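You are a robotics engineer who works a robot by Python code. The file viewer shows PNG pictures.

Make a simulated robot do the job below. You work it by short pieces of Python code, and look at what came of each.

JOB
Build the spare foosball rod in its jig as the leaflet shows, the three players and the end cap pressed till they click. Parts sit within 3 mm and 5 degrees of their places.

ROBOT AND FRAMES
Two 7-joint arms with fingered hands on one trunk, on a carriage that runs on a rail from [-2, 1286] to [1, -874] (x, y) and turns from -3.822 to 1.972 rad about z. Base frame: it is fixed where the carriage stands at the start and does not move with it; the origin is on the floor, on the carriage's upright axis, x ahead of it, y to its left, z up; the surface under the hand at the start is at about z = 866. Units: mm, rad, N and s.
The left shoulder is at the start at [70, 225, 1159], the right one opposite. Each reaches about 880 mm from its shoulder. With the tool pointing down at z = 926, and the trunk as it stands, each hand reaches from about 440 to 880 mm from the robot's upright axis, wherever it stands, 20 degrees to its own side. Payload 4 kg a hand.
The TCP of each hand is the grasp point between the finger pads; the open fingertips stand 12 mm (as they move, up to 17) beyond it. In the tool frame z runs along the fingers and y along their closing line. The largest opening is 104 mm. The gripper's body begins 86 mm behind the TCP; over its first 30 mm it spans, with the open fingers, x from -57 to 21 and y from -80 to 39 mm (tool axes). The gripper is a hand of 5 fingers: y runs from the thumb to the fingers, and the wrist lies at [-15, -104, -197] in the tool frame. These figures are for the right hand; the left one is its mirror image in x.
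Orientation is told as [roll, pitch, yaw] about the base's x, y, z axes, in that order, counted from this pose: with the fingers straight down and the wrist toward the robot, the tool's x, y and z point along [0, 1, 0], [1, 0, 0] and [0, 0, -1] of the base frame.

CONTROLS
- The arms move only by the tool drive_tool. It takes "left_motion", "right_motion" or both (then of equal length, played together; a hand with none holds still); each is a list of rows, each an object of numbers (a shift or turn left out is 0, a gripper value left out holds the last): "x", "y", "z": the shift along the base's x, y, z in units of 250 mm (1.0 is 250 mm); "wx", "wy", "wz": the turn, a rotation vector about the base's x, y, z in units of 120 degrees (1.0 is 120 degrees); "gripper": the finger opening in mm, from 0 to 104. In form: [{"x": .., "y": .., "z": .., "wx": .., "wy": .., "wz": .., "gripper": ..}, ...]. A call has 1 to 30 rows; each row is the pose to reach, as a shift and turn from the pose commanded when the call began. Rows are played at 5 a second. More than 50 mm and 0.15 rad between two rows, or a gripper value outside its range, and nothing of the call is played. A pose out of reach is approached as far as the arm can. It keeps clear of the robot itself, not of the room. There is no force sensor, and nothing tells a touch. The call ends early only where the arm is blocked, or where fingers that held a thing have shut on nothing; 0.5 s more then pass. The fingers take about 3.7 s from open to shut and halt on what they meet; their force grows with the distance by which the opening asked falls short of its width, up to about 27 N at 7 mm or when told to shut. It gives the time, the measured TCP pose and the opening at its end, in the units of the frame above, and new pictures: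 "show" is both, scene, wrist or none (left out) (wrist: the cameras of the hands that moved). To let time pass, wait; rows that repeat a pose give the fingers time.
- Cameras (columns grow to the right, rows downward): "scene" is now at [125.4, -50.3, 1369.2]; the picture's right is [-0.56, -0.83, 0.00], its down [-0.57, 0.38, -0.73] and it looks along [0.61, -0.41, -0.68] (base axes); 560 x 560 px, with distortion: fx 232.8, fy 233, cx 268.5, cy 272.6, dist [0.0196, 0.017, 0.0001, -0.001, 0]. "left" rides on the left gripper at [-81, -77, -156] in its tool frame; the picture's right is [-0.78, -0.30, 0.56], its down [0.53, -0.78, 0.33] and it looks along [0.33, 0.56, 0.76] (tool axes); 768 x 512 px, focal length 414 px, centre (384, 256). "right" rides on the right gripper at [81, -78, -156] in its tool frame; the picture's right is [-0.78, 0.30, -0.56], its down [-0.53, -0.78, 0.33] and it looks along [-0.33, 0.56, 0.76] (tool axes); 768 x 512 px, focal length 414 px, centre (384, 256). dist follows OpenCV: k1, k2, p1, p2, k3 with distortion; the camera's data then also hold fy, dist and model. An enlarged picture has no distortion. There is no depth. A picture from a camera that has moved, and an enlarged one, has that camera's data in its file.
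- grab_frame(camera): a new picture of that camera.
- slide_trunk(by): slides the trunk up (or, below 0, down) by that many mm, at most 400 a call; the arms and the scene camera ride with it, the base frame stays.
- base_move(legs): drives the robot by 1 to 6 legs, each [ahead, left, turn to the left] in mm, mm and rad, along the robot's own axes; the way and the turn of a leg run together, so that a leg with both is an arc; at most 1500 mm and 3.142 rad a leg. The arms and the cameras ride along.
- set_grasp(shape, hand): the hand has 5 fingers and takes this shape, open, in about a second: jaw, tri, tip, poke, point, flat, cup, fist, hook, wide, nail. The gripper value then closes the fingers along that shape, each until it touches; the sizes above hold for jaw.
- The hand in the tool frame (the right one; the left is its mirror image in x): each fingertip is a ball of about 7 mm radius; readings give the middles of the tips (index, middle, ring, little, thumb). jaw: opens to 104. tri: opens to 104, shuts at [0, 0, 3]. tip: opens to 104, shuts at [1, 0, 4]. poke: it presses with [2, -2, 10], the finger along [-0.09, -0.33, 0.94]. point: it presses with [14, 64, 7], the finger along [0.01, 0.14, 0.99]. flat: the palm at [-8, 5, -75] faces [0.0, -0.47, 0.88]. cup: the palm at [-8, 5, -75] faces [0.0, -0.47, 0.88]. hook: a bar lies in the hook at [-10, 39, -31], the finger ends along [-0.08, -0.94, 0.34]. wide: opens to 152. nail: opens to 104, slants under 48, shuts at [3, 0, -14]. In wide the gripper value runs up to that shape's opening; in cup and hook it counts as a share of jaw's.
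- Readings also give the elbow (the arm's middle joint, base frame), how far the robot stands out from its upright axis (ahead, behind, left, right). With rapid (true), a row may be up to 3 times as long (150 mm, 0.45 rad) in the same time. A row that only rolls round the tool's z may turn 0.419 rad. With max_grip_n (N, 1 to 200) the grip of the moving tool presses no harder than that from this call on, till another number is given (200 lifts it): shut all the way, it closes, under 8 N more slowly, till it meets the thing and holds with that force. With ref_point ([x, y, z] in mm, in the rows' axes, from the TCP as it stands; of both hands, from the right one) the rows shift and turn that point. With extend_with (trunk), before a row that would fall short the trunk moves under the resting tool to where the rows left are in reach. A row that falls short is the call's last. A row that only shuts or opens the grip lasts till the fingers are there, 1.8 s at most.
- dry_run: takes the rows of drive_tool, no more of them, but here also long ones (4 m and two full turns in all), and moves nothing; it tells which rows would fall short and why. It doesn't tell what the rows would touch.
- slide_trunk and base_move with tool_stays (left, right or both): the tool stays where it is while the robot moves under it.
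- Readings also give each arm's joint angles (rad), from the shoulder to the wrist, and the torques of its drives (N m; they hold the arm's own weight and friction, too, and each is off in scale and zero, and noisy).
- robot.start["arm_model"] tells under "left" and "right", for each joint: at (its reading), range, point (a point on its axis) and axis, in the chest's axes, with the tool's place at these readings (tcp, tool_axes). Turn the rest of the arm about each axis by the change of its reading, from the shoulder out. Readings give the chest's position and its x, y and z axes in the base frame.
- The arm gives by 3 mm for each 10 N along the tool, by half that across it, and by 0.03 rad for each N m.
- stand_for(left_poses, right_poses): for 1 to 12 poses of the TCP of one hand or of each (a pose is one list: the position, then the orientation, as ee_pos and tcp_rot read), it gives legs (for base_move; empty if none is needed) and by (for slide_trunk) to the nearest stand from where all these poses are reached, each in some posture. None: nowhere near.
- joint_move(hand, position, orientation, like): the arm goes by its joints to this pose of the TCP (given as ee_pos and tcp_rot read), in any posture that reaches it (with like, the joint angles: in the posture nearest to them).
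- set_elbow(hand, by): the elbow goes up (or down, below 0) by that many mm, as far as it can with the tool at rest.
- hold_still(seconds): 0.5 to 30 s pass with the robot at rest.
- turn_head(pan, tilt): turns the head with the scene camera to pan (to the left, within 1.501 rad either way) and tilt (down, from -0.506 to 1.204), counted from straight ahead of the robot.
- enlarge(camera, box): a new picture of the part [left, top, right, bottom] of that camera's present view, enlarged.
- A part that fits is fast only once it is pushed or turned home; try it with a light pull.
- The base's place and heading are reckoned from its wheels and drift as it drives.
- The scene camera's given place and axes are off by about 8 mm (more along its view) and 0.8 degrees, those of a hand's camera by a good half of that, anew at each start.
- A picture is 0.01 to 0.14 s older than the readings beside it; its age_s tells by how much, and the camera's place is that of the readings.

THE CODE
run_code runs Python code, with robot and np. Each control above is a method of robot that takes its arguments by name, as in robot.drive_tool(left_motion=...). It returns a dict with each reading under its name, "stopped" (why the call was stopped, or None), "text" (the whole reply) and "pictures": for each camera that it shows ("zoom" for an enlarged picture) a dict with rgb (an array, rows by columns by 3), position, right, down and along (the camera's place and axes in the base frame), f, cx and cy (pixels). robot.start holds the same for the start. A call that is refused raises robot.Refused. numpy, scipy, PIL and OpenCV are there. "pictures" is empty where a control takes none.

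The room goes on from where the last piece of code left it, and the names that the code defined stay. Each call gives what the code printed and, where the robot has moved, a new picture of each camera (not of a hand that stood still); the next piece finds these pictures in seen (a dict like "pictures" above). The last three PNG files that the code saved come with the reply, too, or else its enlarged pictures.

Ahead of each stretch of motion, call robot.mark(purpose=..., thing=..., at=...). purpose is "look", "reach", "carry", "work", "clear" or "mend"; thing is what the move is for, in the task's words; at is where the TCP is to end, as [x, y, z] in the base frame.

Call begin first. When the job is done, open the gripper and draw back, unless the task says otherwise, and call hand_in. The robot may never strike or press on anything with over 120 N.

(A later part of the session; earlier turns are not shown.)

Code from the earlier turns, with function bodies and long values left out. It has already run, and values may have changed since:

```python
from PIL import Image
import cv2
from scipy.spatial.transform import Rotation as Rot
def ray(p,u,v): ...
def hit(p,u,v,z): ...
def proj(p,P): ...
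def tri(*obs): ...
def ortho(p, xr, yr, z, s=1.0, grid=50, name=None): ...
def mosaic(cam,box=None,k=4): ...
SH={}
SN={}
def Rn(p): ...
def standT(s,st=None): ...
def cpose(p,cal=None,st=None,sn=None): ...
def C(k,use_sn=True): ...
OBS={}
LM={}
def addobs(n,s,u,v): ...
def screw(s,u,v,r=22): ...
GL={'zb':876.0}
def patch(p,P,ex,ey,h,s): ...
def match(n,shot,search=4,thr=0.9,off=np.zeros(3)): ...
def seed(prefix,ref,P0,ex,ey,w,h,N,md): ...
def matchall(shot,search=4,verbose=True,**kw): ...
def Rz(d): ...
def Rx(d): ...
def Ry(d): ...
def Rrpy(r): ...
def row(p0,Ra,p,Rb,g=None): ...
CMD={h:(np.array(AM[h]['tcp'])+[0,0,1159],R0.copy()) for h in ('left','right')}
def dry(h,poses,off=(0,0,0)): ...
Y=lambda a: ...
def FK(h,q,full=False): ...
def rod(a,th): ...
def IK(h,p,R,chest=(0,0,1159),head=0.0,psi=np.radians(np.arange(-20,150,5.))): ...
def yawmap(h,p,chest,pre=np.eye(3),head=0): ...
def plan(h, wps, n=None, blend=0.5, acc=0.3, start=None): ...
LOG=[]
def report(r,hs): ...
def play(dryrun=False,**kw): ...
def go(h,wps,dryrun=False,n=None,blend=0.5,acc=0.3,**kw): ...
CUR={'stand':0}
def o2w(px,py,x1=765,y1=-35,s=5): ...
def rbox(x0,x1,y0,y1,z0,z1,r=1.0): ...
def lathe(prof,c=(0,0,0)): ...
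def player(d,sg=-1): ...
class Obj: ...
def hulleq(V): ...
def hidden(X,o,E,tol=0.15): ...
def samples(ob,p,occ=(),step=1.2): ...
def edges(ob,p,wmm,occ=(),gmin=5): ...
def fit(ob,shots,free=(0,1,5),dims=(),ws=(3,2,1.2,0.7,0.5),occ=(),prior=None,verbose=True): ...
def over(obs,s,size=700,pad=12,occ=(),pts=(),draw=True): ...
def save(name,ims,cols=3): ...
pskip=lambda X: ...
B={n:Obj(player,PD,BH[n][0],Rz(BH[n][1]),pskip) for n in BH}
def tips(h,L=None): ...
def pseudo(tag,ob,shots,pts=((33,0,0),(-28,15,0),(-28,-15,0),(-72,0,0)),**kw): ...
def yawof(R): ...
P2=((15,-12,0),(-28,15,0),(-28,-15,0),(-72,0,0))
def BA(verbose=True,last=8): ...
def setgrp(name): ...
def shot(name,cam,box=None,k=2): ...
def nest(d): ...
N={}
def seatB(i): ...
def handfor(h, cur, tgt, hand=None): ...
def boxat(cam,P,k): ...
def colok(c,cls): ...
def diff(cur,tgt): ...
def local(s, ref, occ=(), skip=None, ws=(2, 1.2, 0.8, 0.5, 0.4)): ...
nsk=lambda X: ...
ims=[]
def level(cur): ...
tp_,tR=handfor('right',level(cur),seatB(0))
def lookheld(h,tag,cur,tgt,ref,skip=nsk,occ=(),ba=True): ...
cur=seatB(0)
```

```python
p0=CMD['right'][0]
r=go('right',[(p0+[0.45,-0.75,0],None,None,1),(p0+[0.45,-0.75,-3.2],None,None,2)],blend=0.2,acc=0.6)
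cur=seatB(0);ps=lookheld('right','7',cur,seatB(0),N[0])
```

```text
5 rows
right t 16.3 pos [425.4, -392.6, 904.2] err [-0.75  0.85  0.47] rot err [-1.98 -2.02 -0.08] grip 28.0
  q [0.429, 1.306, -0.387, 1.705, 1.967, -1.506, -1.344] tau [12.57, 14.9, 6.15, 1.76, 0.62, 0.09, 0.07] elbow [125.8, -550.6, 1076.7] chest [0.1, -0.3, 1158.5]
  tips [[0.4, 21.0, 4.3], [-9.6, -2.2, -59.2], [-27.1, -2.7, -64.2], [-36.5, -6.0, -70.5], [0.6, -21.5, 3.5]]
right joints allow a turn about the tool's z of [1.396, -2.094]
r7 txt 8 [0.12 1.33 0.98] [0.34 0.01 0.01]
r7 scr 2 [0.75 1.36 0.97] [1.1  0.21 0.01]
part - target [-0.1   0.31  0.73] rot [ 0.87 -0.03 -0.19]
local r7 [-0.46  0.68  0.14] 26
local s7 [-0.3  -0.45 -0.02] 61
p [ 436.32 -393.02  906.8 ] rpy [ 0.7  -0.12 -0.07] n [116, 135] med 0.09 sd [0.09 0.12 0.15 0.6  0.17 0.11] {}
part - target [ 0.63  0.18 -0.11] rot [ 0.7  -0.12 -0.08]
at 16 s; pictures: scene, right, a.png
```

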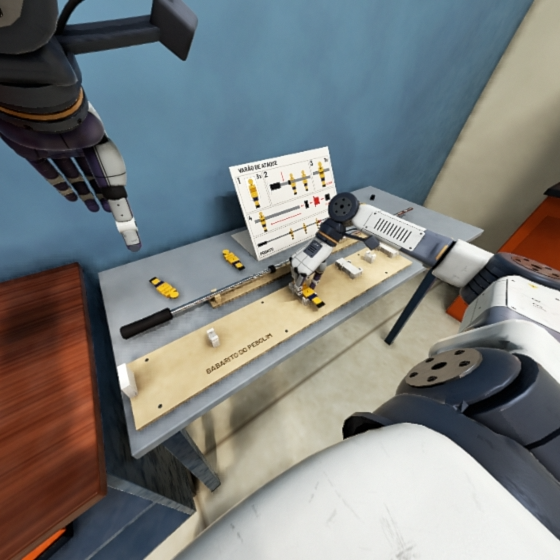

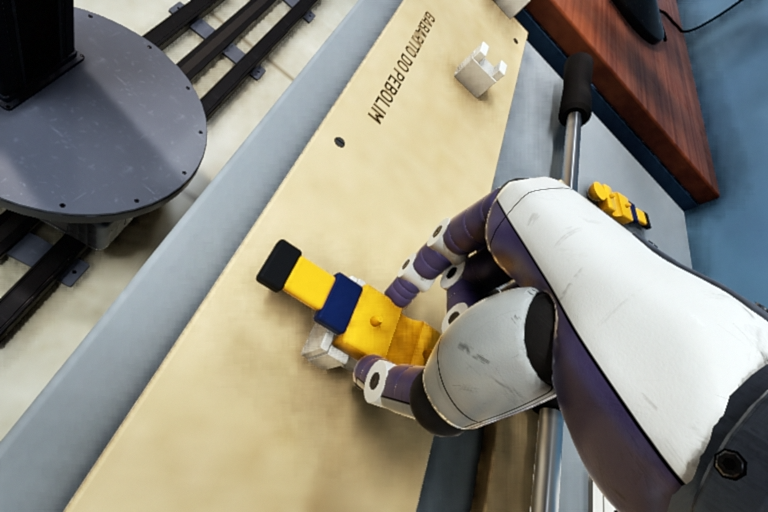

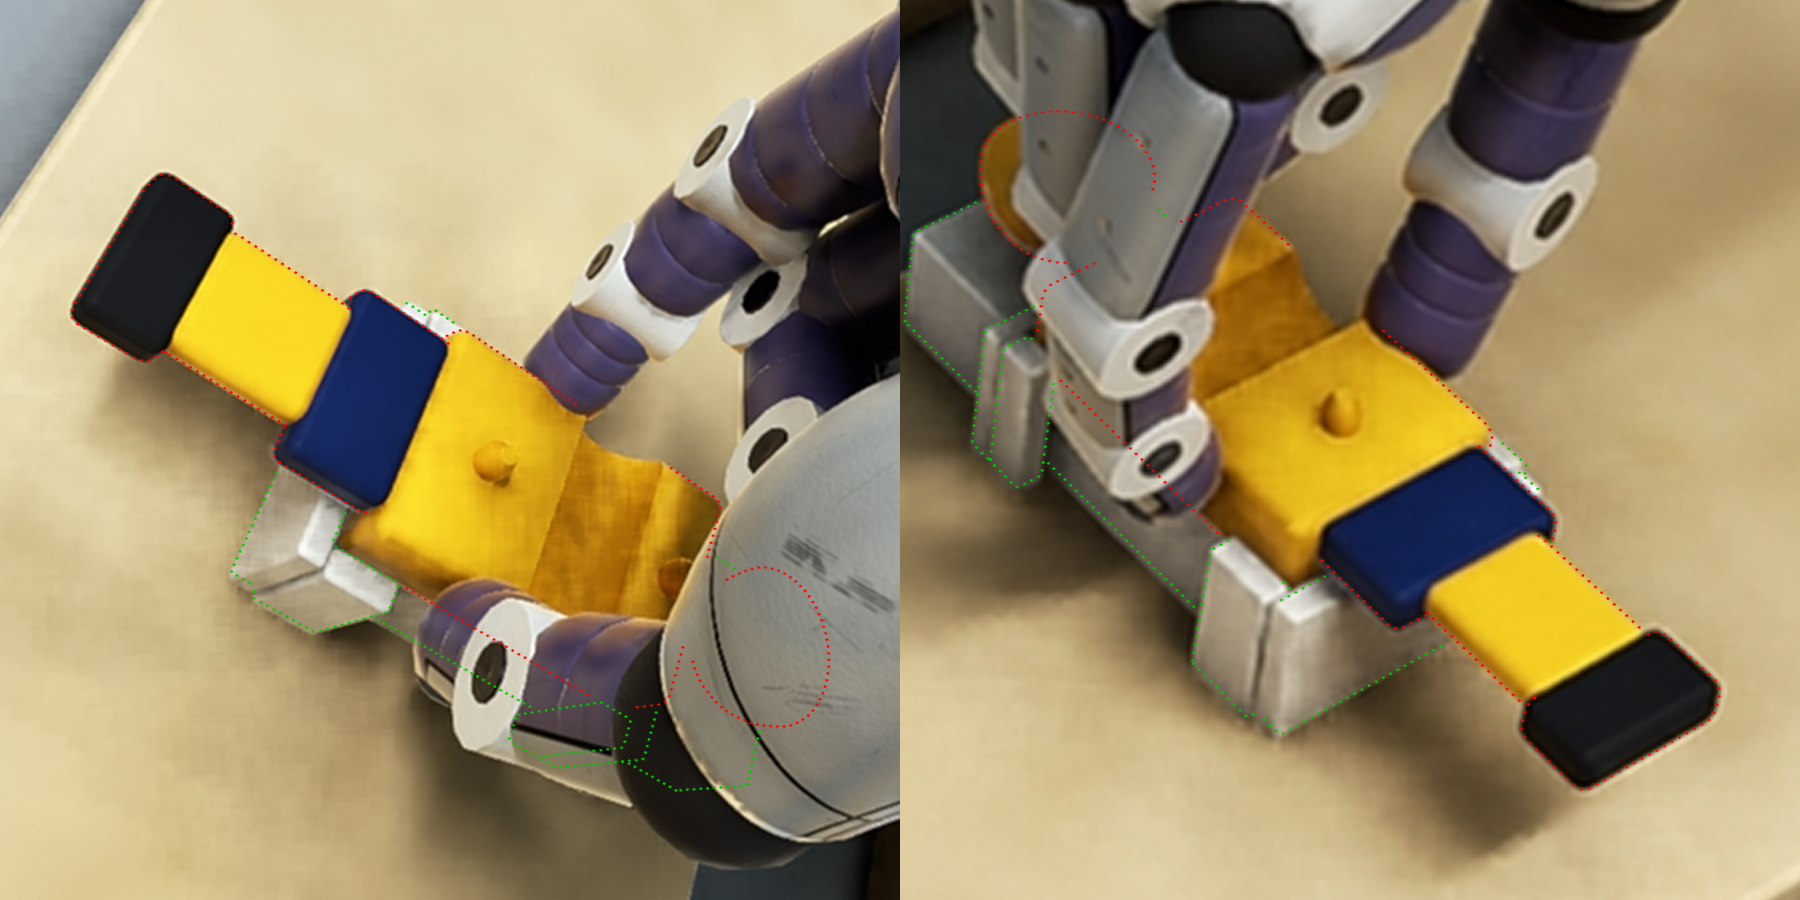

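```python
PB={0:cur.copy()}
ob=B['B3'];fit(ob,['s1','l1','r0','r1'],(0,1,2,5))
def graspB(ob,R,x=-13,z=-4.4):
    A,b=standT(CUR['stand']);P=ob.pt([x,0,z]);return A.T@(P-R@[0.3,0,3.4]-b),A.T@R
a=yawof(ob.R);gp,gR=graspB(ob,Rz(a)@Ry(-24)@Y(90));print(gp)
p0,Ra=CMD['right']
robot.mark(purpose='clear',thing='first player back half',at=(p0+[0,0,30]).tolist())
r=play(right=[(p0,Ra,46)])
robot.mark(purpose='reach',thing='second player back half',at=gp.tolist())
r=go('right',[(p0+[0,0,25],None,46,14),(p0+[40,12,55],None,46,35),(gp+[-50,0,75],gR,46),(gp+[-8,0,28],gR,46,20)])
shot('r8','right',None,2);shot('s8','scene',[190,205,340,325],6);shot('l8','left',[560,30,752,158],4)
q=ob.copy();fit(q,['r8','s8','l8'],(0,1,2,5))
fit(PB[0],['s8'],(0,1,5),occ=[N[0]]);diff(PB[0],seatB(0))
save('a.png',[over([q],'r8',600,25),over([q],'s8',600,45),over([PB[0],N[0]],'s8',600)])
```

```text
p [ 703.93 -302.33  878.15] rpy [0.   0.   2.78] n [160, 199, 212, 49] med 0.08 sd [0.11 0.05 0.12 0.05] {}
[ 689.84 -303.01  876.98]
right t 17.5 pos [425.4, -392.7, 903.9] err [-0.75  0.75  0.17] rot err [-1.98 -2.02 -0.08] grip 46.0
  q [0.429, 1.306, -0.387, 1.705, 1.965, -1.506, -1.344] tau [12.67, 14.84, 6.64, 2.06, 0.72, 0.13, 0.09] elbow [125.8, -550.6, 1076.7] chest [0.2, -0.3, 1158.5]
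  tips [[0.5, 29.6, 3.4], [-9.3, -3.3, -48.4], [-24.8, -6.5, -57.0], [-36.0, -9.3, -63.2], [-0.1, -32.0, 2.1]]
right joints allow a turn about the tool's z of [1.396, -2.094]
15 rows
right t 20.9 pos [682.9, -304.3, 903.8] err [ 1.06 -1.29 -1.18] rot err [ 2.1  -2.02  1.76] grip 46.1
  q [0.981, 0.658, -0.559, 1.093, 1.492, -1.421, -1.63] tau [25.31, 6.65, 4.93, 4.37, 0.65, 0.42, 0.16] elbow [307.0, -422.6, 1019.1] chest [0.3, -0.3, 1158.5]
  tips [[0.5, 29.6, 3.4], [-8.9, -3.9, -46.7], [-24.2, -7.5, -56.2], [-37.6, -7.7, -61.8], [-0.1, -32.0, 2.1]]
right joints allow a turn about the tool's z of [5.061, -1.745]
p [ 703.59 -302.2   878.48] rpy [0.   0.   2.79] n [83, 129, 142] med 0.11 sd [0.1  0.07 0.09 0.08] {}
p [ 436.24 -393.45  906.8 ] rpy [ 0.7  -0.12 -0.26] n [198] med 0.11 sd [0.1  0.08 0.1 ] {}
part - target [ 0.55 -0.25 -0.11] rot [ 0.7  -0.12 -0.28]
at 21 s; pictures: scene, right, a.png
```

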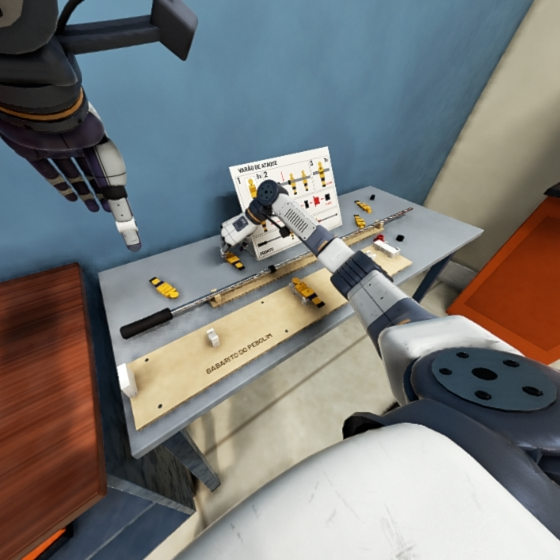

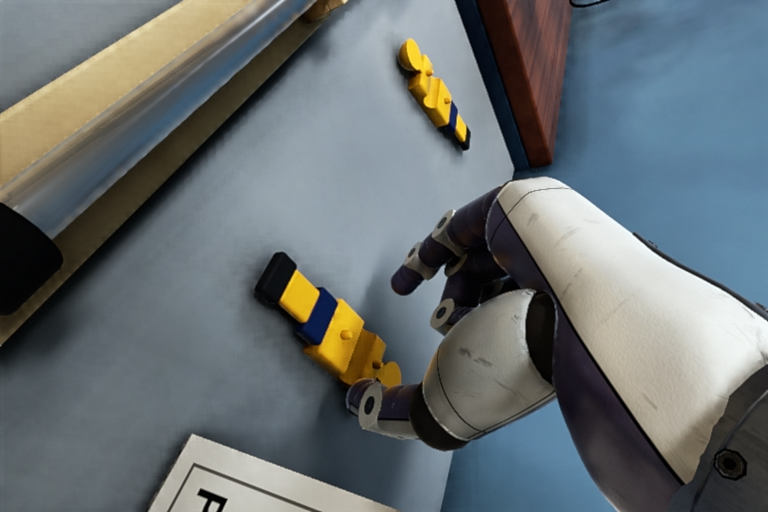

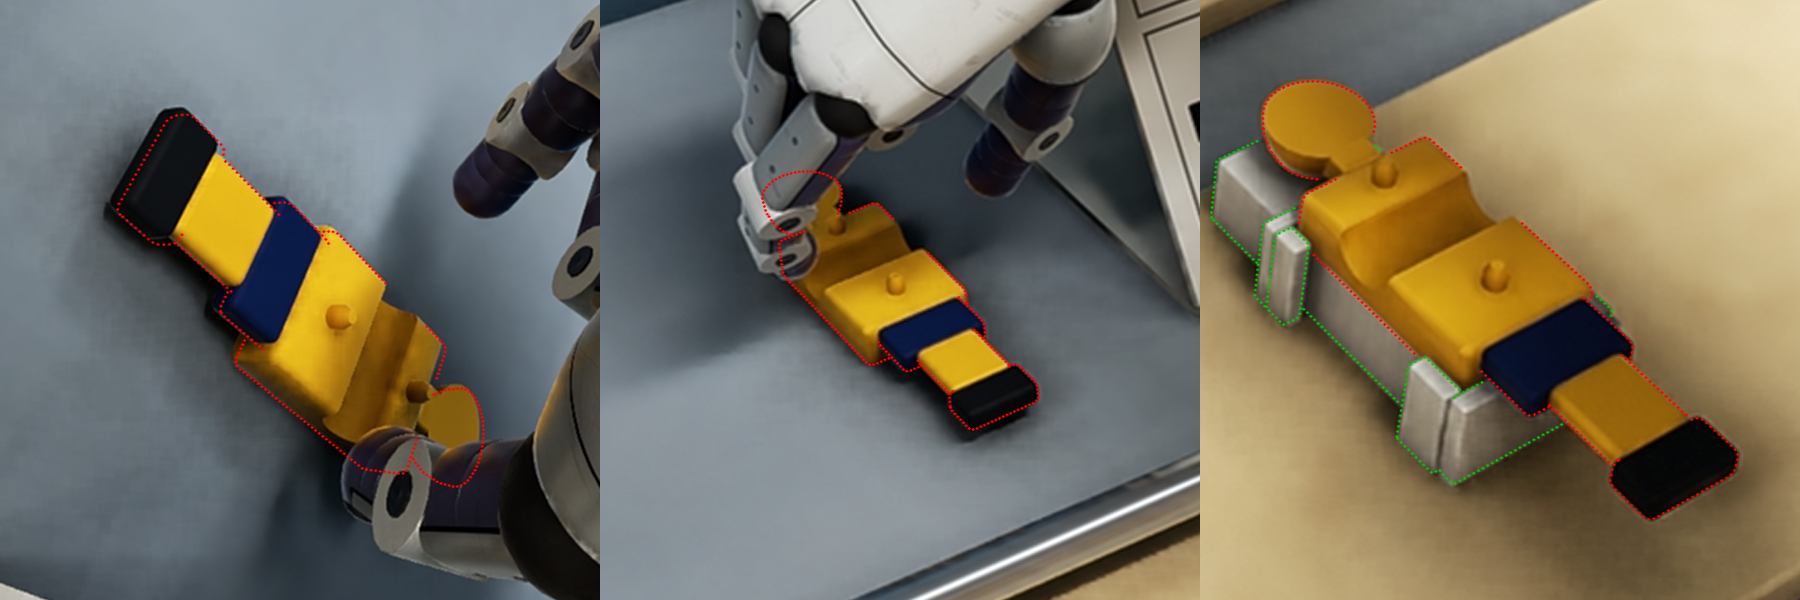

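```python
pseudo('B3',B['B3'],['r8']);pseudo('B1',B['B1'],['r8']);matchall('r8');BA(last=2)
ob=B['B3'];fit(ob,['s1','l1','r0','r8'],(0,1,2,5))
a=yawof(ob.R);gp,gR=graspB(ob,Rz(a)@Ry(-24)@Y(90),z=-4.6);print(gp)
r=go('right',[(gp+[-1,0,10],gR,46,12),(gp,gR,46,8)])
shot('r9','right',[192,160,576,416],2)
q=ob.copy();fit(q,['r9'],(0,1,5));tp=tips('right')[[0,4]];print([(x-q.p)@q.R for x in tp])
if np.linalg.norm(q.p-ob.p)<3:
    r=play(right=[(*CMD['right'],24)],max_grip_n=15)
    shot('r10','right',[192,160,576,416],2);shot('s10','scene',boxat('scene',ob.p,6),6);shot('l10','left',[560,30,752,158],4)
    Bg=ob.copy();fit(Bg,['r10','s10','l10'],range(6))
    tp=[(x,7) for x in tips('right')[[0,4]]];print([(x-Bg.p)@Bg.R for x,_ in tp])
    save('a.png',[over([Bg],s,600,25,pts=tp) for s in ('r10','s10','l10')])
```

```text
p [ 700.85 -302.75  879.17] rpy [0.07 0.38 3.09] n [131] med 0.03 sd [0.64 0.45 0.71 0.79 0.29 0.19] {}
p [664.12 -78.83 877.18] rpy [  -0.04    0.01 -160.85] n [124] med 0.06 sd [0.57 1.57 0.7  0.49 0.22 0.41] {}
scene [15.79  9.02 -9.72  9.91  5.    3.9 ] sd [2.08 1.97 1.96 1.18 1.57 1.31]
left [-3.63  0.97  0.25  0.64  3.27  7.04] sd [2.15 2.13 2.11 1.18 1.22 1.42]
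right [ 7.56  1.92 -1.9  -4.    1.37 -5.09] sd [1.26 1.09 1.6  0.95 0.62 1.18]
r7 10 rms 0.10 [ 1.1  -1.09 -0.16  0.59 -0.61  0.01]
r8 8 rms 0.27 [-0.95 -0.    1.44  0.49 -0.21 -0.02]
zb 873.28 +- 1.53
p [ 703.62 -302.28  874.44] rpy [0.   0.   2.82] n [159, 200, 212, 133] med 0.08 sd [0.07 0.03 0.07 0.04] {}
[ 689.53 -302.97  873.07]
7 rows
right t 22.6 pos [689.6, -301.8, 873.6] err [0.07 1.17 0.53] rot err [ 0.11 -2.12  1.01] grip 46.1
  q [0.962, 0.623, -0.564, 1.012, 1.48, -1.382, -1.702] tau [25.64, 6.45, 4.51, 4.57, 0.73, 0.35, 0.14] elbow [308.9, -416.8, 1009.9] chest [0.3, -0.3, 1158.5]
  tips [[0.5, 29.6, 3.4], [-8.9, -3.9, -46.7], [-24.2, -7.5, -56.2], [-37.6, -7.7, -61.8], [-0.1, -32.0, 2.1]]
right joints allow a turn about the tool's z of [5.061, -1.571]
p [ 702.32 -303.06  874.44] rpy [0.   0.   2.91] n [102] med 0.08 sd [0.14 0.19 0.2 ] {}
[array([-11.69,  31.51,  -4.15]), array([-11.71, -30.09,  -2.72])]
right t 24.2 pos [689.5, -302.1, 873.9] err [-0.03  0.87  0.83] rot err [ 0.11 -2.12  1.01] grip 26.8
  q [0.962, 0.625, -0.564, 1.014, 1.48, -1.382, -1.702] tau [26.35, 5.83, 4.51, 4.51, 0.75, 0.28, 0.12] elbow [308.9, -416.8, 1009.9] chest [0.2, -0.3, 1158.5]
  tips [[-0.1, 20.2, 4.7], [-8.1, -4.3, -53.5], [-25.3, -6.8, -60.8], [-36.3, -7.5, -65.6], [-0.6, -21.2, 3.0]]
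right joints allow a turn about the tool's z of [5.061, -1.571]
p [ 703.77 -302.95  874.26] rpy [-2.05 -0.1   2.58] n [81, 85, 114] med 0.12 sd [0.11 0.16 0.18 0.65 0.2  0.16] {}
[array([-12.32,  21.85,  -3.81]), array([-12.34, -19.59,  -3.53])]
at 24 s; pictures: scene, right, a.png
```

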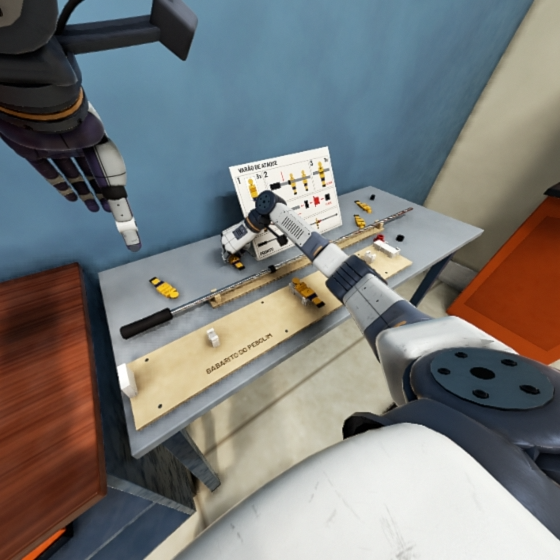

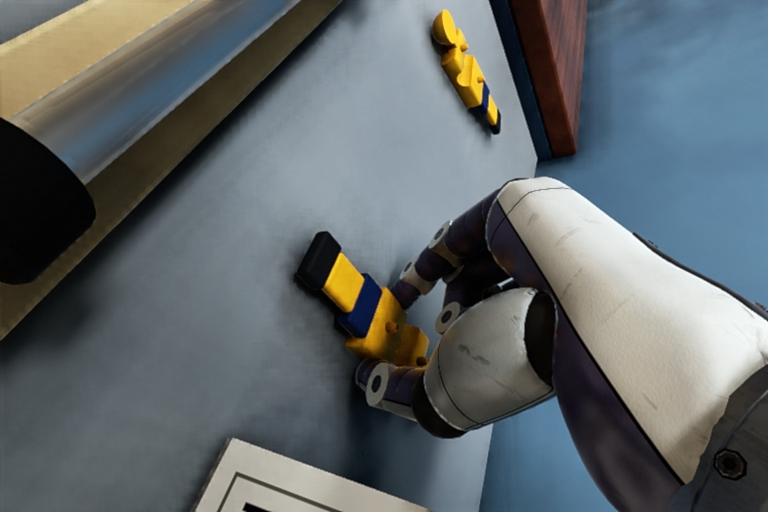

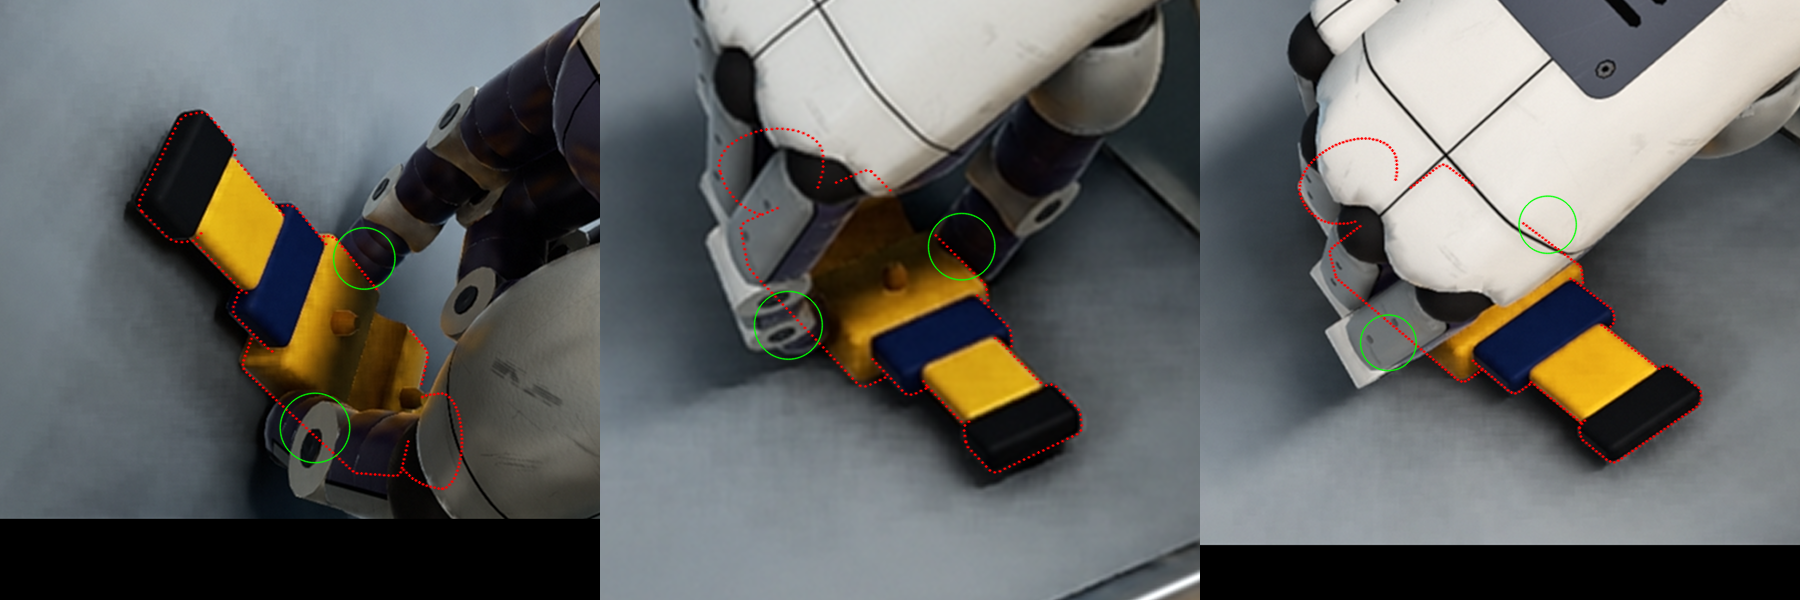

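```python
MOUNT={}
def mount(h):
    ps=[];rs=[]
    for s,p in SH.items():
        if p['cam']==h and p['grp']==s:
            L=LOG[p['log']][0] if 'log' in p else robot.start
            P,T=np.array(L[h+'_ee_pos']),Rrpy(L[h+'_tcp_rot']);ps.append(T.T@(p['position']-P));rs.append(T.T@Rn(p))
    ps=np.array(ps);Rm=Rot.from_matrix(np.array(rs)).mean();print(ps.mean(0),ps.std(0),len(ps),(Rot.from_matrix(np.array(rs))*Rm.inv()).as_rotvec().std(0)*1000)
    MOUNT[h]=(ps.mean(0),Rm.as_matrix())
mount('right')
def toolpose(s,cal=True):
    p=SH[s];m,Rm=MOUNT[p['cam']];R,o=cpose(p,np.zeros(6),sn=SN.get(s) if cal else None);T=R@Rm.T;return o-T@m,T
for s,p in SH.items():
    if p['cam']=='right' and 'log' in p:
        c=LOG[p['log']][1]['right'];L=LOG[p['log']][0];P,T=toolpose(s);P2_,_=toolpose(s,False);F=FK('right',L['right_joint angles'])
        print(s,'cmd',c[0],'BA',P-c[0],'cam',P2_-c[0],'read',np.array(L['right_ee_pos'])-c[0],'fk',F[0]+L['chest position']-c[0],Rot.from_matrix(T@c[1].T).as_rotvec()*1000)
def crop(s,u,v,hw,size=600,pts=()):
    p=SH[s] if isinstance(s,str) else s;k=size/2/hw;M=np.array([[k,0,size/2-k*u],[0,k,size/2-k*v]]);im=cv2.warpAffine(p['rgb'],M,(size,size),flags=cv2.INTER_CUBIC)
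    im=(255*(im/255.)**0.7).astype(np.uint8)
    for (a,b),r in pts: cv2.circle(im,tuple(int(round(x*16)) for x in M@[a,b,1]),int(16*k*r),(0,255,0),1,cv2.LINE_AA,4)
    return im
ims=[]
for s,sv in (('r8','r8'),('r8','s8'),('r1','l1')):
    P,T=toolpose(s);p=C(sv)
    for tl in ([0.3,30.2,3.6],[0,-31.3,2.4]) if s=='r8' else ([0.3,31.3,3.6],[0,-32.3,2.5]):
        X=P+T@tl;u=proj(p,X);sc=p['f']/((X-p['position'])@p['along']);ims.append(crop(sv,*u,15*sc,500,[(u,7*sc)]));print(sv,u,sc)
save('a.png',[ims[i] for i in (0,2,4,1,3,5)])
```

```text
[  82.12  -78.21 -155.69] [0.52 1.03 0.95] 11 [1.28 1.21 1.24]
r1 cmd [ 691.2  -213.74  917.5 ] BA [-0.36  0.05  0.29] cam [-0.55 -0.34 -0.32] read [-0.4   0.34  0.  ] fk [-0.5   0.95 -0.49] [-1.17  4.39 -1.19]
r2 cmd [ 739.6  -201.41  875.3 ] BA [ 0.62 -0.38  1.29] cam [ 0.77 -0.09  1.35] read [1.2  0.61 1.4 ] fk [0.32 0.37 0.06] [-4.85 -0.97  3.84]
r3 cmd [ 739.6  -201.41  874.3 ] BA [0.5  0.26 0.85] cam [0.5  0.26 0.85] read [-0.    0.61  1.  ] fk [ 0.28  0.09 -0.15] [-4.18 -1.83  1.12]
r4 cmd [ 423.75 -396.71  913.71] BA [0.06 0.92 0.42] cam [1.   0.74 0.24] read [0.25 1.31 0.49] fk [ 0.11  0.44 -0.3 ] [-1.57 -1.8   3.13]
r5 cmd [ 425.97 -394.34  908.39] BA [ 0.12 -0.29  1.01] cam [ 0.14 -0.91  0.89] read [ 0.23 -0.16  1.31] fk [ 0.46 -1.2   0.31] [-2.61 -2.3   1.11]
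r6 cmd [ 425.7  -392.7   906.93] BA [-0.19  0.36  1.56] cam [-0.1   0.45  1.78] read [0.8  0.3  1.07] fk [-0.31 -0.16  0.62] [-2.85 -1.4   1.43]
r7 cmd [ 426.15 -393.45  903.73] BA [0.3  1.04 1.1 ] cam [-0.47  1.49  0.91] read [-0.75  0.85  0.47] fk [ 0.46 -0.12  0.38] [-2.65 -3.81  0.44]
r8 cmd [ 681.84 -303.01  904.98] BA [0.07 0.95 0.7 ] cam [-0.3   1.07  0.8 ] read [ 1.06 -1.29 -1.18] fk [ 0.56  0.4  -0.08] [-1.52 -1.89  2.16]
r9 cmd [ 689.53 -302.97  873.07] BA [-0.25  0.96 -0.5 ] cam [-0.25  0.96 -0.5 ] read [0.07 1.17 0.53] fk [ 0.54  0.04 -0.6 ] [ 0.59 -1.09  0.81]
r10 cmd [ 689.53 -302.97  873.07] BA [-0.29  0.71 -0.27] cam [-0.29  0.71 -0.27] read [-0.03  0.87  0.83] fk [ 0.34 -0.78 -0.02] [ 0.66 -1.28  0.4 ]
r8 [808.74 562.23] 3.870483760649605
r8 [736.41 791.18] 4.639018596018439
s8 [207.08 308.16] 1.8704117606915482
s8 [305.58 266.52] 1.8055313976272827
l1 [444.83 509.43] 3.2809044813511403
l1 [657.58 533.62] 3.5785489537224953
at 24 s; pictures: a.png
```

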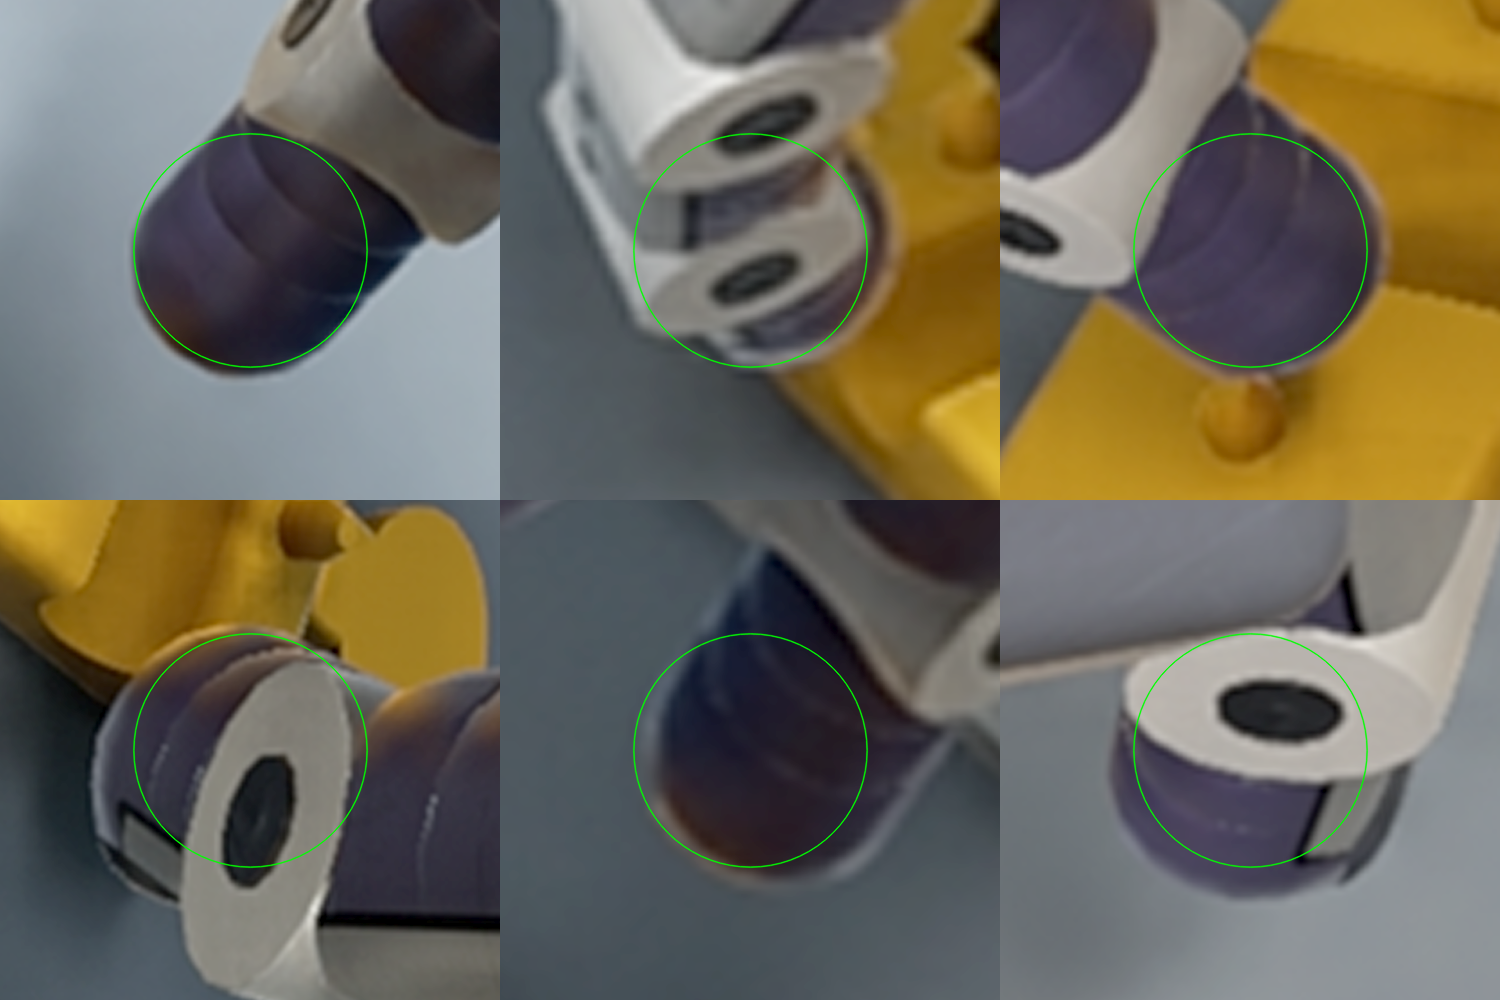

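```python
def refitN():
    fit(N[0],['r0','s0'],(0,1,2,5))
    for i in (1,2):
        N[i].p=N[0].pt([0,-190*i,0]);N[i].R=N[0].R.copy();fit(N[i],['r0','s0'],(0,1,5),ws=(2,1.2,.7,.5))
N[0].p[2]=GL['zb']+17;refitN()
tp_,tR=handfor('right',level(Bg),seatB(1));print(tp_)
p0=CMD['right'][0]
robot.mark(purpose='carry',thing='second player back half',at=tp_.tolist())
w=[(p0+[-2,0,22],None,None,15),(p0+[-45,0,68],None,None,35),(p0+[-110,-45,80],None),(tp_+[14,20,52],tR),(tp_+[0,0,30],None,None,25),(tp_+[0,0,7],None,None,12)]
print(go('right',w,dryrun=True))
r=go('right',w)
cur=seatB(1);cur.p+=[0,0,7];ps=lookheld('right','11',cur,seatB(1),N[1])
```

```text
p [ 429.89 -393.37  890.57] rpy [0.   0.   0.03] n [291, 243] med 0.07 sd [0.08 0.07 0.14 0.09] {}
p [ 429.95 -583.21  890.57] rpy [0.   0.   0.02] n [153, 273] med 0.12 sd [0.05 0.07 0.12] {}
p [ 430.19 -773.21  890.57] rpy [0.   0.   0.08] n [258, 256] med 0.10 sd [0.04 0.06 0.12] {}
[ 420.91 -582.59  902.28]
18 rows
every row is in reach
right fingertips at the last pose, as now bent (base frame): [[422.0, -563.0, 906.0], [406.0, -587.0, 962.0], [419.0, -590.0, 976.0], [427.0, -591.0, 985.0], [422.0, -604.0, 907.0]]
18 rows
right t 28.2 pos [421.3, -582.2, 909.5] err [0.39 0.39 0.22] rot err [-1.01  1.87  4.83] grip 27.6
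  q [-0.253, 1.283, 0.45, 1.314, 1.997, -1.571, -2.054] tau [8.94, 20.3, 6.43, 2.26, 0.75, 0.15, 0.12] elbow [64.0, -551.5, 1069.4] chest [0.2, -0.3, 1158.2]
  tips [[0.2, 20.1, 4.4], [-8.3, -1.5, -58.4], [-24.7, -4.4, -65.8], [-37.2, -6.2, -71.3], [-0.6, -21.2, 3.0]]
right joints allow a turn about the tool's z of [3.491, -1.396]
r11 lf 1 [-3.73 -1.02  0.99] [0. 0. 0.]
r11 scr 1 [ 1.66 -0.08  0.95] [0. 0. 0.]
part - target [0.04 0.83 6.94] rot [-0.97  0.26  1.56]
local r11 [0.21 0.57 0.42] 18
local s11 [ 0.3  -0.19  0.13] 132
p [ 435.17 -582.72  909.8 ] rpy [-1.03  0.23  1.63] n [116, 187] med 0.08 sd [0.09 0.1  0.09 0.39 0.1  0.12] {}
part - target [0.03 0.49 6.33] rot [-1.03  0.22  1.62]
at 28 s; pictures: scene, right, a.png
```

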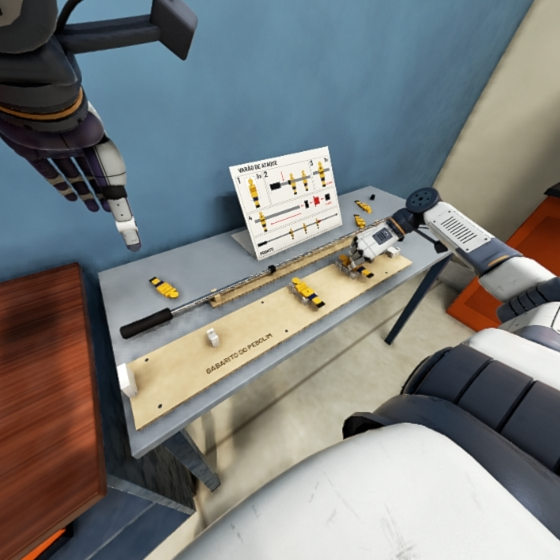

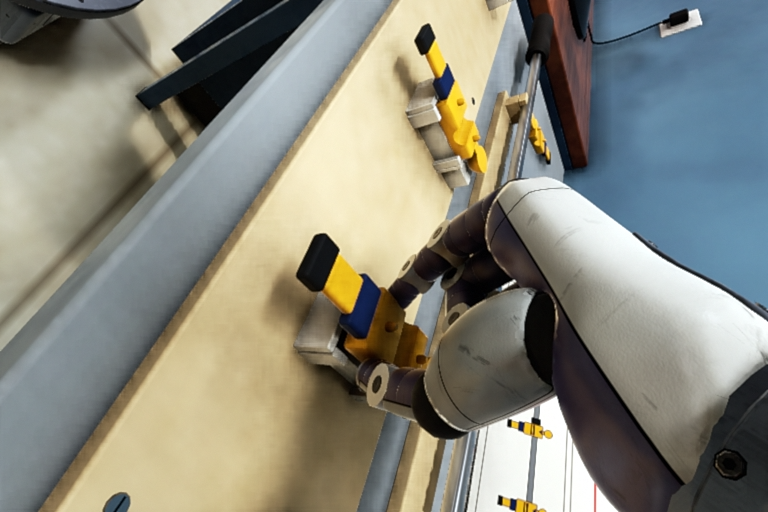

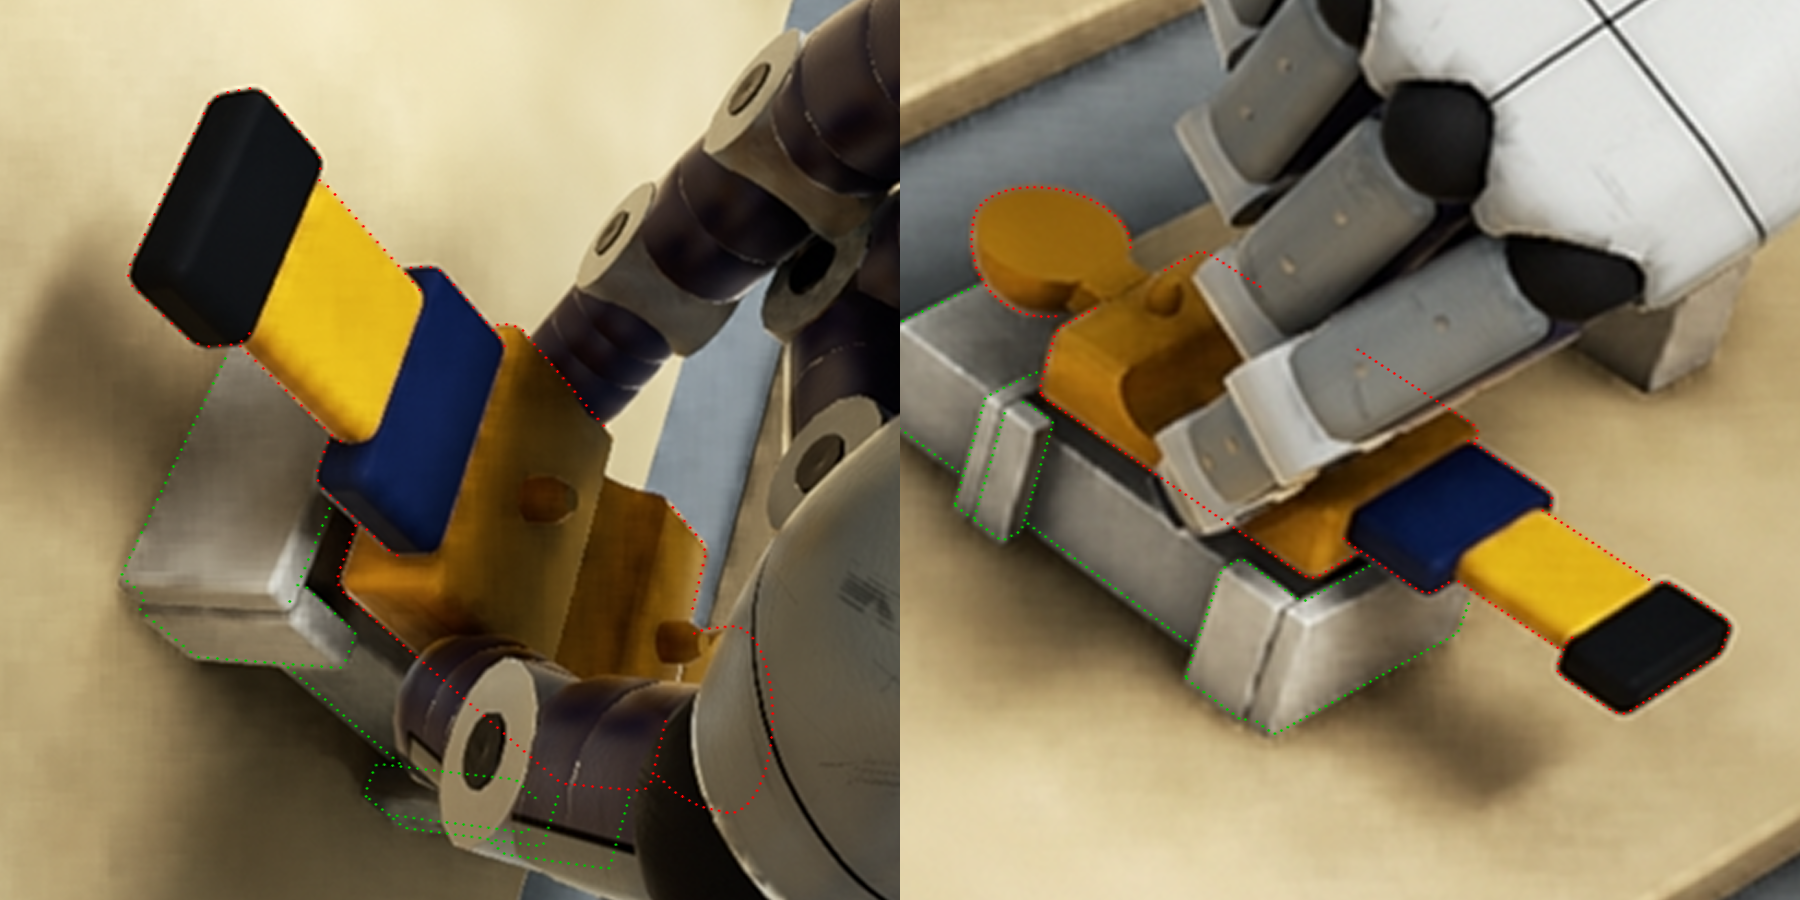

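```python
for n in OBS:
    if n.startswith('lf') and 'r11' in OBS[n]: print(n,list(OBS[n]));OBS[n].pop('r11')
tp_,tR=handfor('right',level(cur),seatB(1))
r=go('right',[(tp_+[0,0,5],tR,None,2),(tp_+[0,0,-0.2],tR,None,3)],blend=0.2,acc=0.6)
cur=seatB(1);ps=lookheld('right','12',cur,seatB(1),N[1],ba=False)
shot('s12b','scene',[235,160,328,253],6);m=matchall('s12b')
```

```text
lf46 ['s0', 'r11']
6 rows
right t 29.9 pos [420.5, -582.6, 902.9] err [-0.39  0.08  0.15] rot err [-0.96  1.9   7.09] grip 26.5
  q [-0.265, 1.262, 0.468, 1.326, 1.977, -1.553, -2.035] tau [8.3, 20.76, 5.92, 1.95, 0.83, 0.03, 0.15] elbow [61.8, -551.0, 1061.1] chest [0.4, -0.3, 1158.3]
  tips [[-0.6, 19.3, 3.8], [-8.3, -1.5, -58.4], [-24.7, -4.4, -65.8], [-37.2, -6.2, -71.3], [-0.6, -21.2, 3.0]]
right joints allow a turn about the tool's z of [3.491, -1.396]
part - target [ 0.46 -0.81  0.14] rot [ 0.15 -0.43 -1.03]
local r12 [ 0.1  -0.48 -0.13] 12
local s12 [ 0.26 -0.24  0.2 ] 125
p [ 435.14 -583.51  903.65] rpy [ 0.18 -0.41 -1.06] n [98, 166] med 0.09 sd [0.1  0.13 0.11 0.43 0.11 0.13] {}
part - target [-0.   -0.3   0.18] rot [ 0.18 -0.41 -1.07]
s12b lf 41 [ 0.04 -0.09  1.  ] [0.02 0.03 0.01]
at 30 s; pictures: scene, right, a.png
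```

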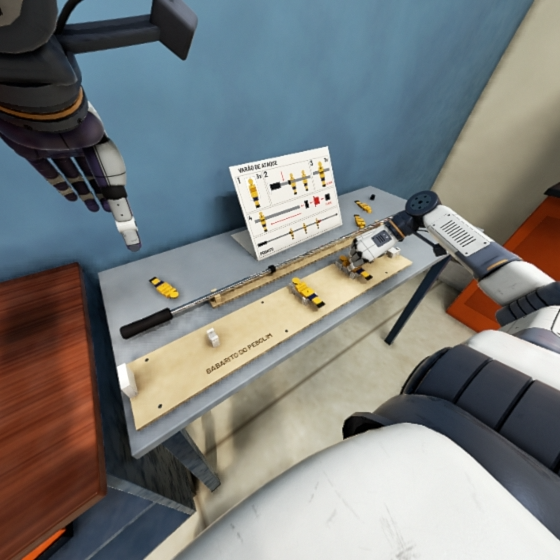

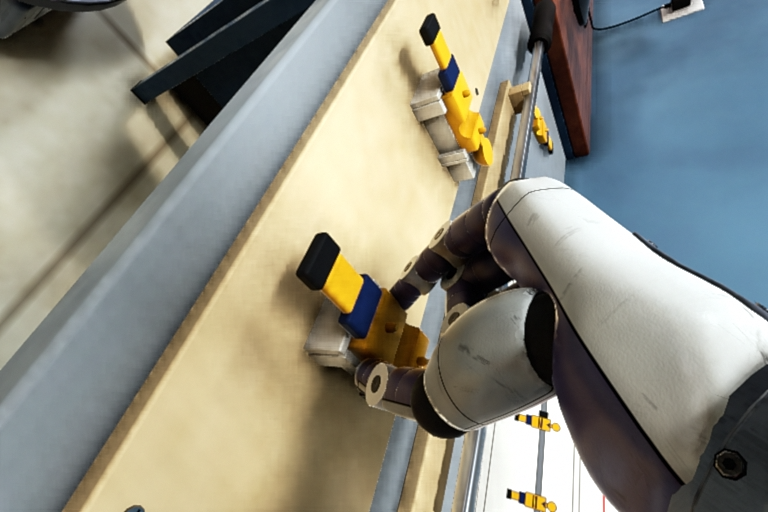

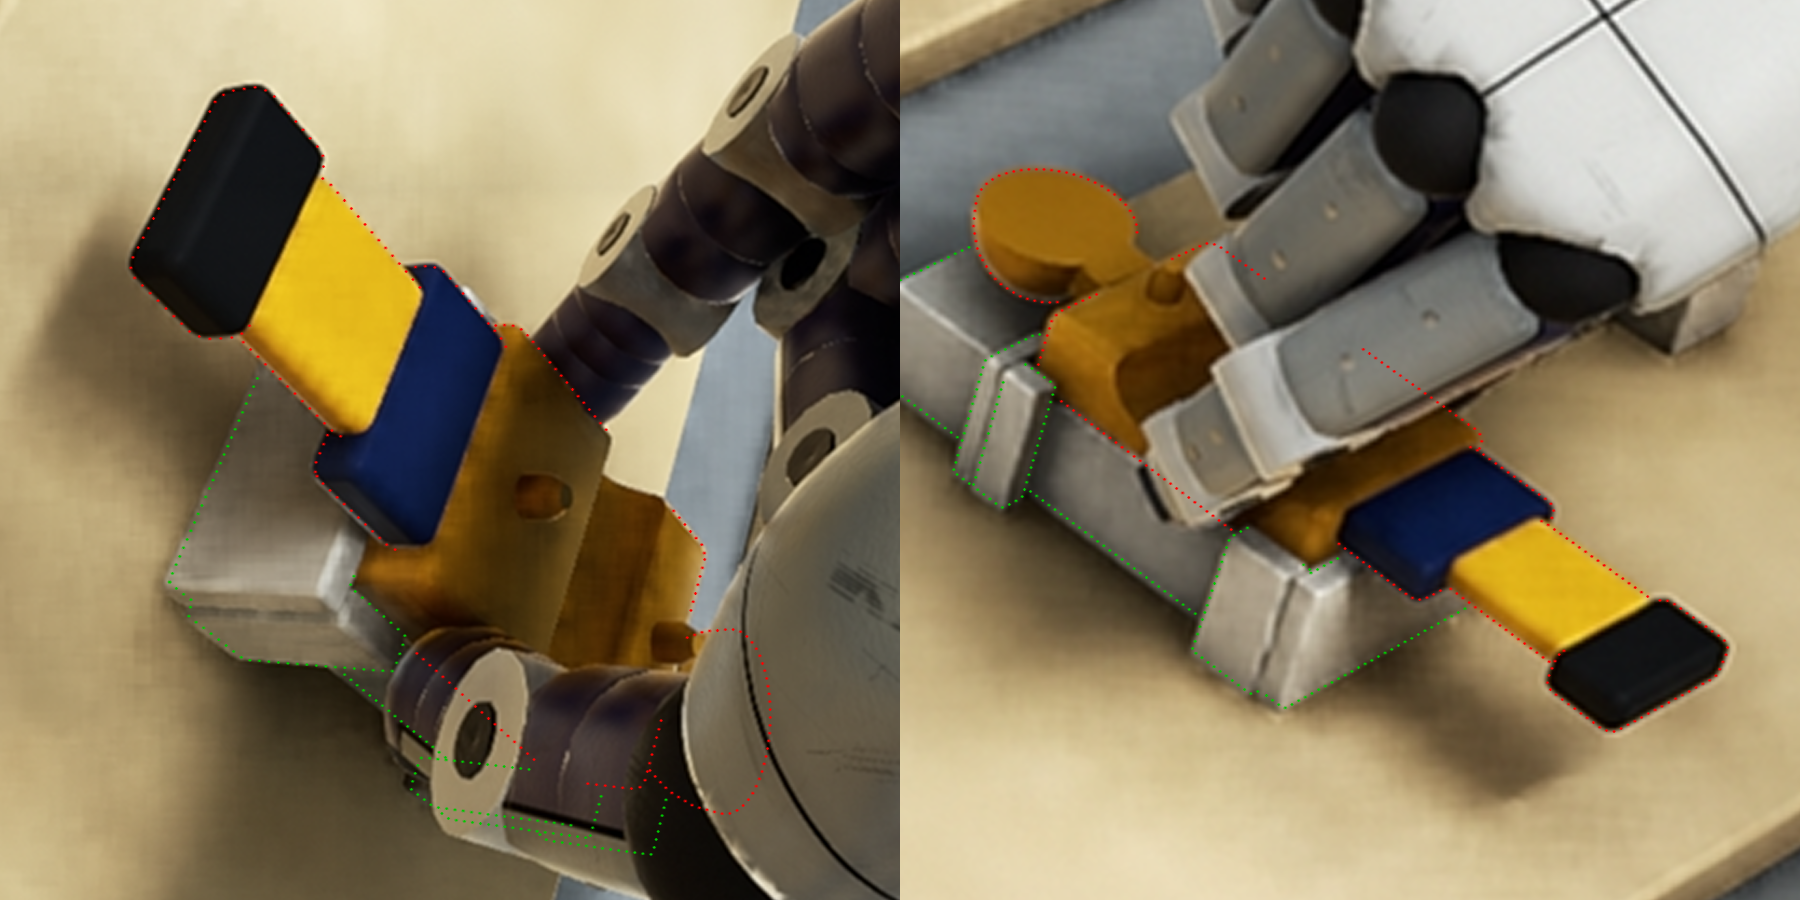

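```python
BA(False);PB[1]=cur.copy()
shot('l12','left',[100,256,484,512],2)
save('a.png',[crop('l12',300,330,180),crop('r4',1230,150,180),crop('r11',1200,150,180)])
k=2358/2100
print('bumper',tri((C('r0'),889,704),(C('s0'),946*k,723*k)))
print('handle in',tri((C('r0'),137,207),(C('l0'),520,882),(C('s0'),403*k,957*k)))
print('post',tri((C('r0'),488,405),(C('l0'),801,687),(C('s0'),631*k,838*k)))
zr=tri((C('r0'),889,704),(C('s0'),946*k,723*k))[0][2]
print('end',hit(C('s0'),1694*k,398*k,zr),'handle end',hit(C('l0'),297,1012,zr),'post2',hit(C('s0'),1534*k,478*k,zr))
zt=GL['zb']-12
for n,(u,v,z) in dict(cap=(259,148,zt),ring=(420,392,zt),bear=(311,370,zt+24),F1h=(199,320,zt+5),F1f=(166,247,zt+5),F2h=(240,223,zt+5),F2f=(168,164,zt+5),corner=(247,71,zt)).items(): print(n,hit(C('s1b'),u,v,z))
print('corner',hit(C('s0'),2061*k,519*k,zt),LM['mLbl'],LM['mLtl'],LM['mLtr'],hit(C('s0'),1325*k,485*k,zt))
```

```text
bumper (array([ 553.65, -368.42,  896.92]), [0.3, 0.3])
handle in (array([555.23, -64.79, 895.63]), [0.1, 0.1, 0.2])
post (array([ 565.52, -183.5 ,  898.58]), [0.2, 0.2, 0.2])
end [  554.95 -1102.41   896.92] handle end [553.59  39.08 896.92] post2 [ 544.88 -883.16  896.92]
cap [  754.67 -1112.44   861.51]
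ring [ 462.61 -899.27  861.51]
bear [ 498.11 -822.92  885.51]
F1h [ 594.01 -841.06  866.51]
F1f [ 675.58 -902.77  866.51]
F2h [ 670.68 -980.25  866.51]
F2f [  768.51 -1013.54   866.51]
corner [  867.65 -1239.85   861.51]
corner [  321.8  -1235.63   861.51] [ 642.9  -374.4   865.06] [ 789.18 -368.81 1127.39] [ 806.14 -789.14 1125.82] [ 658.51 -797.86  861.51]
at 30 s; pictures: a.png
```

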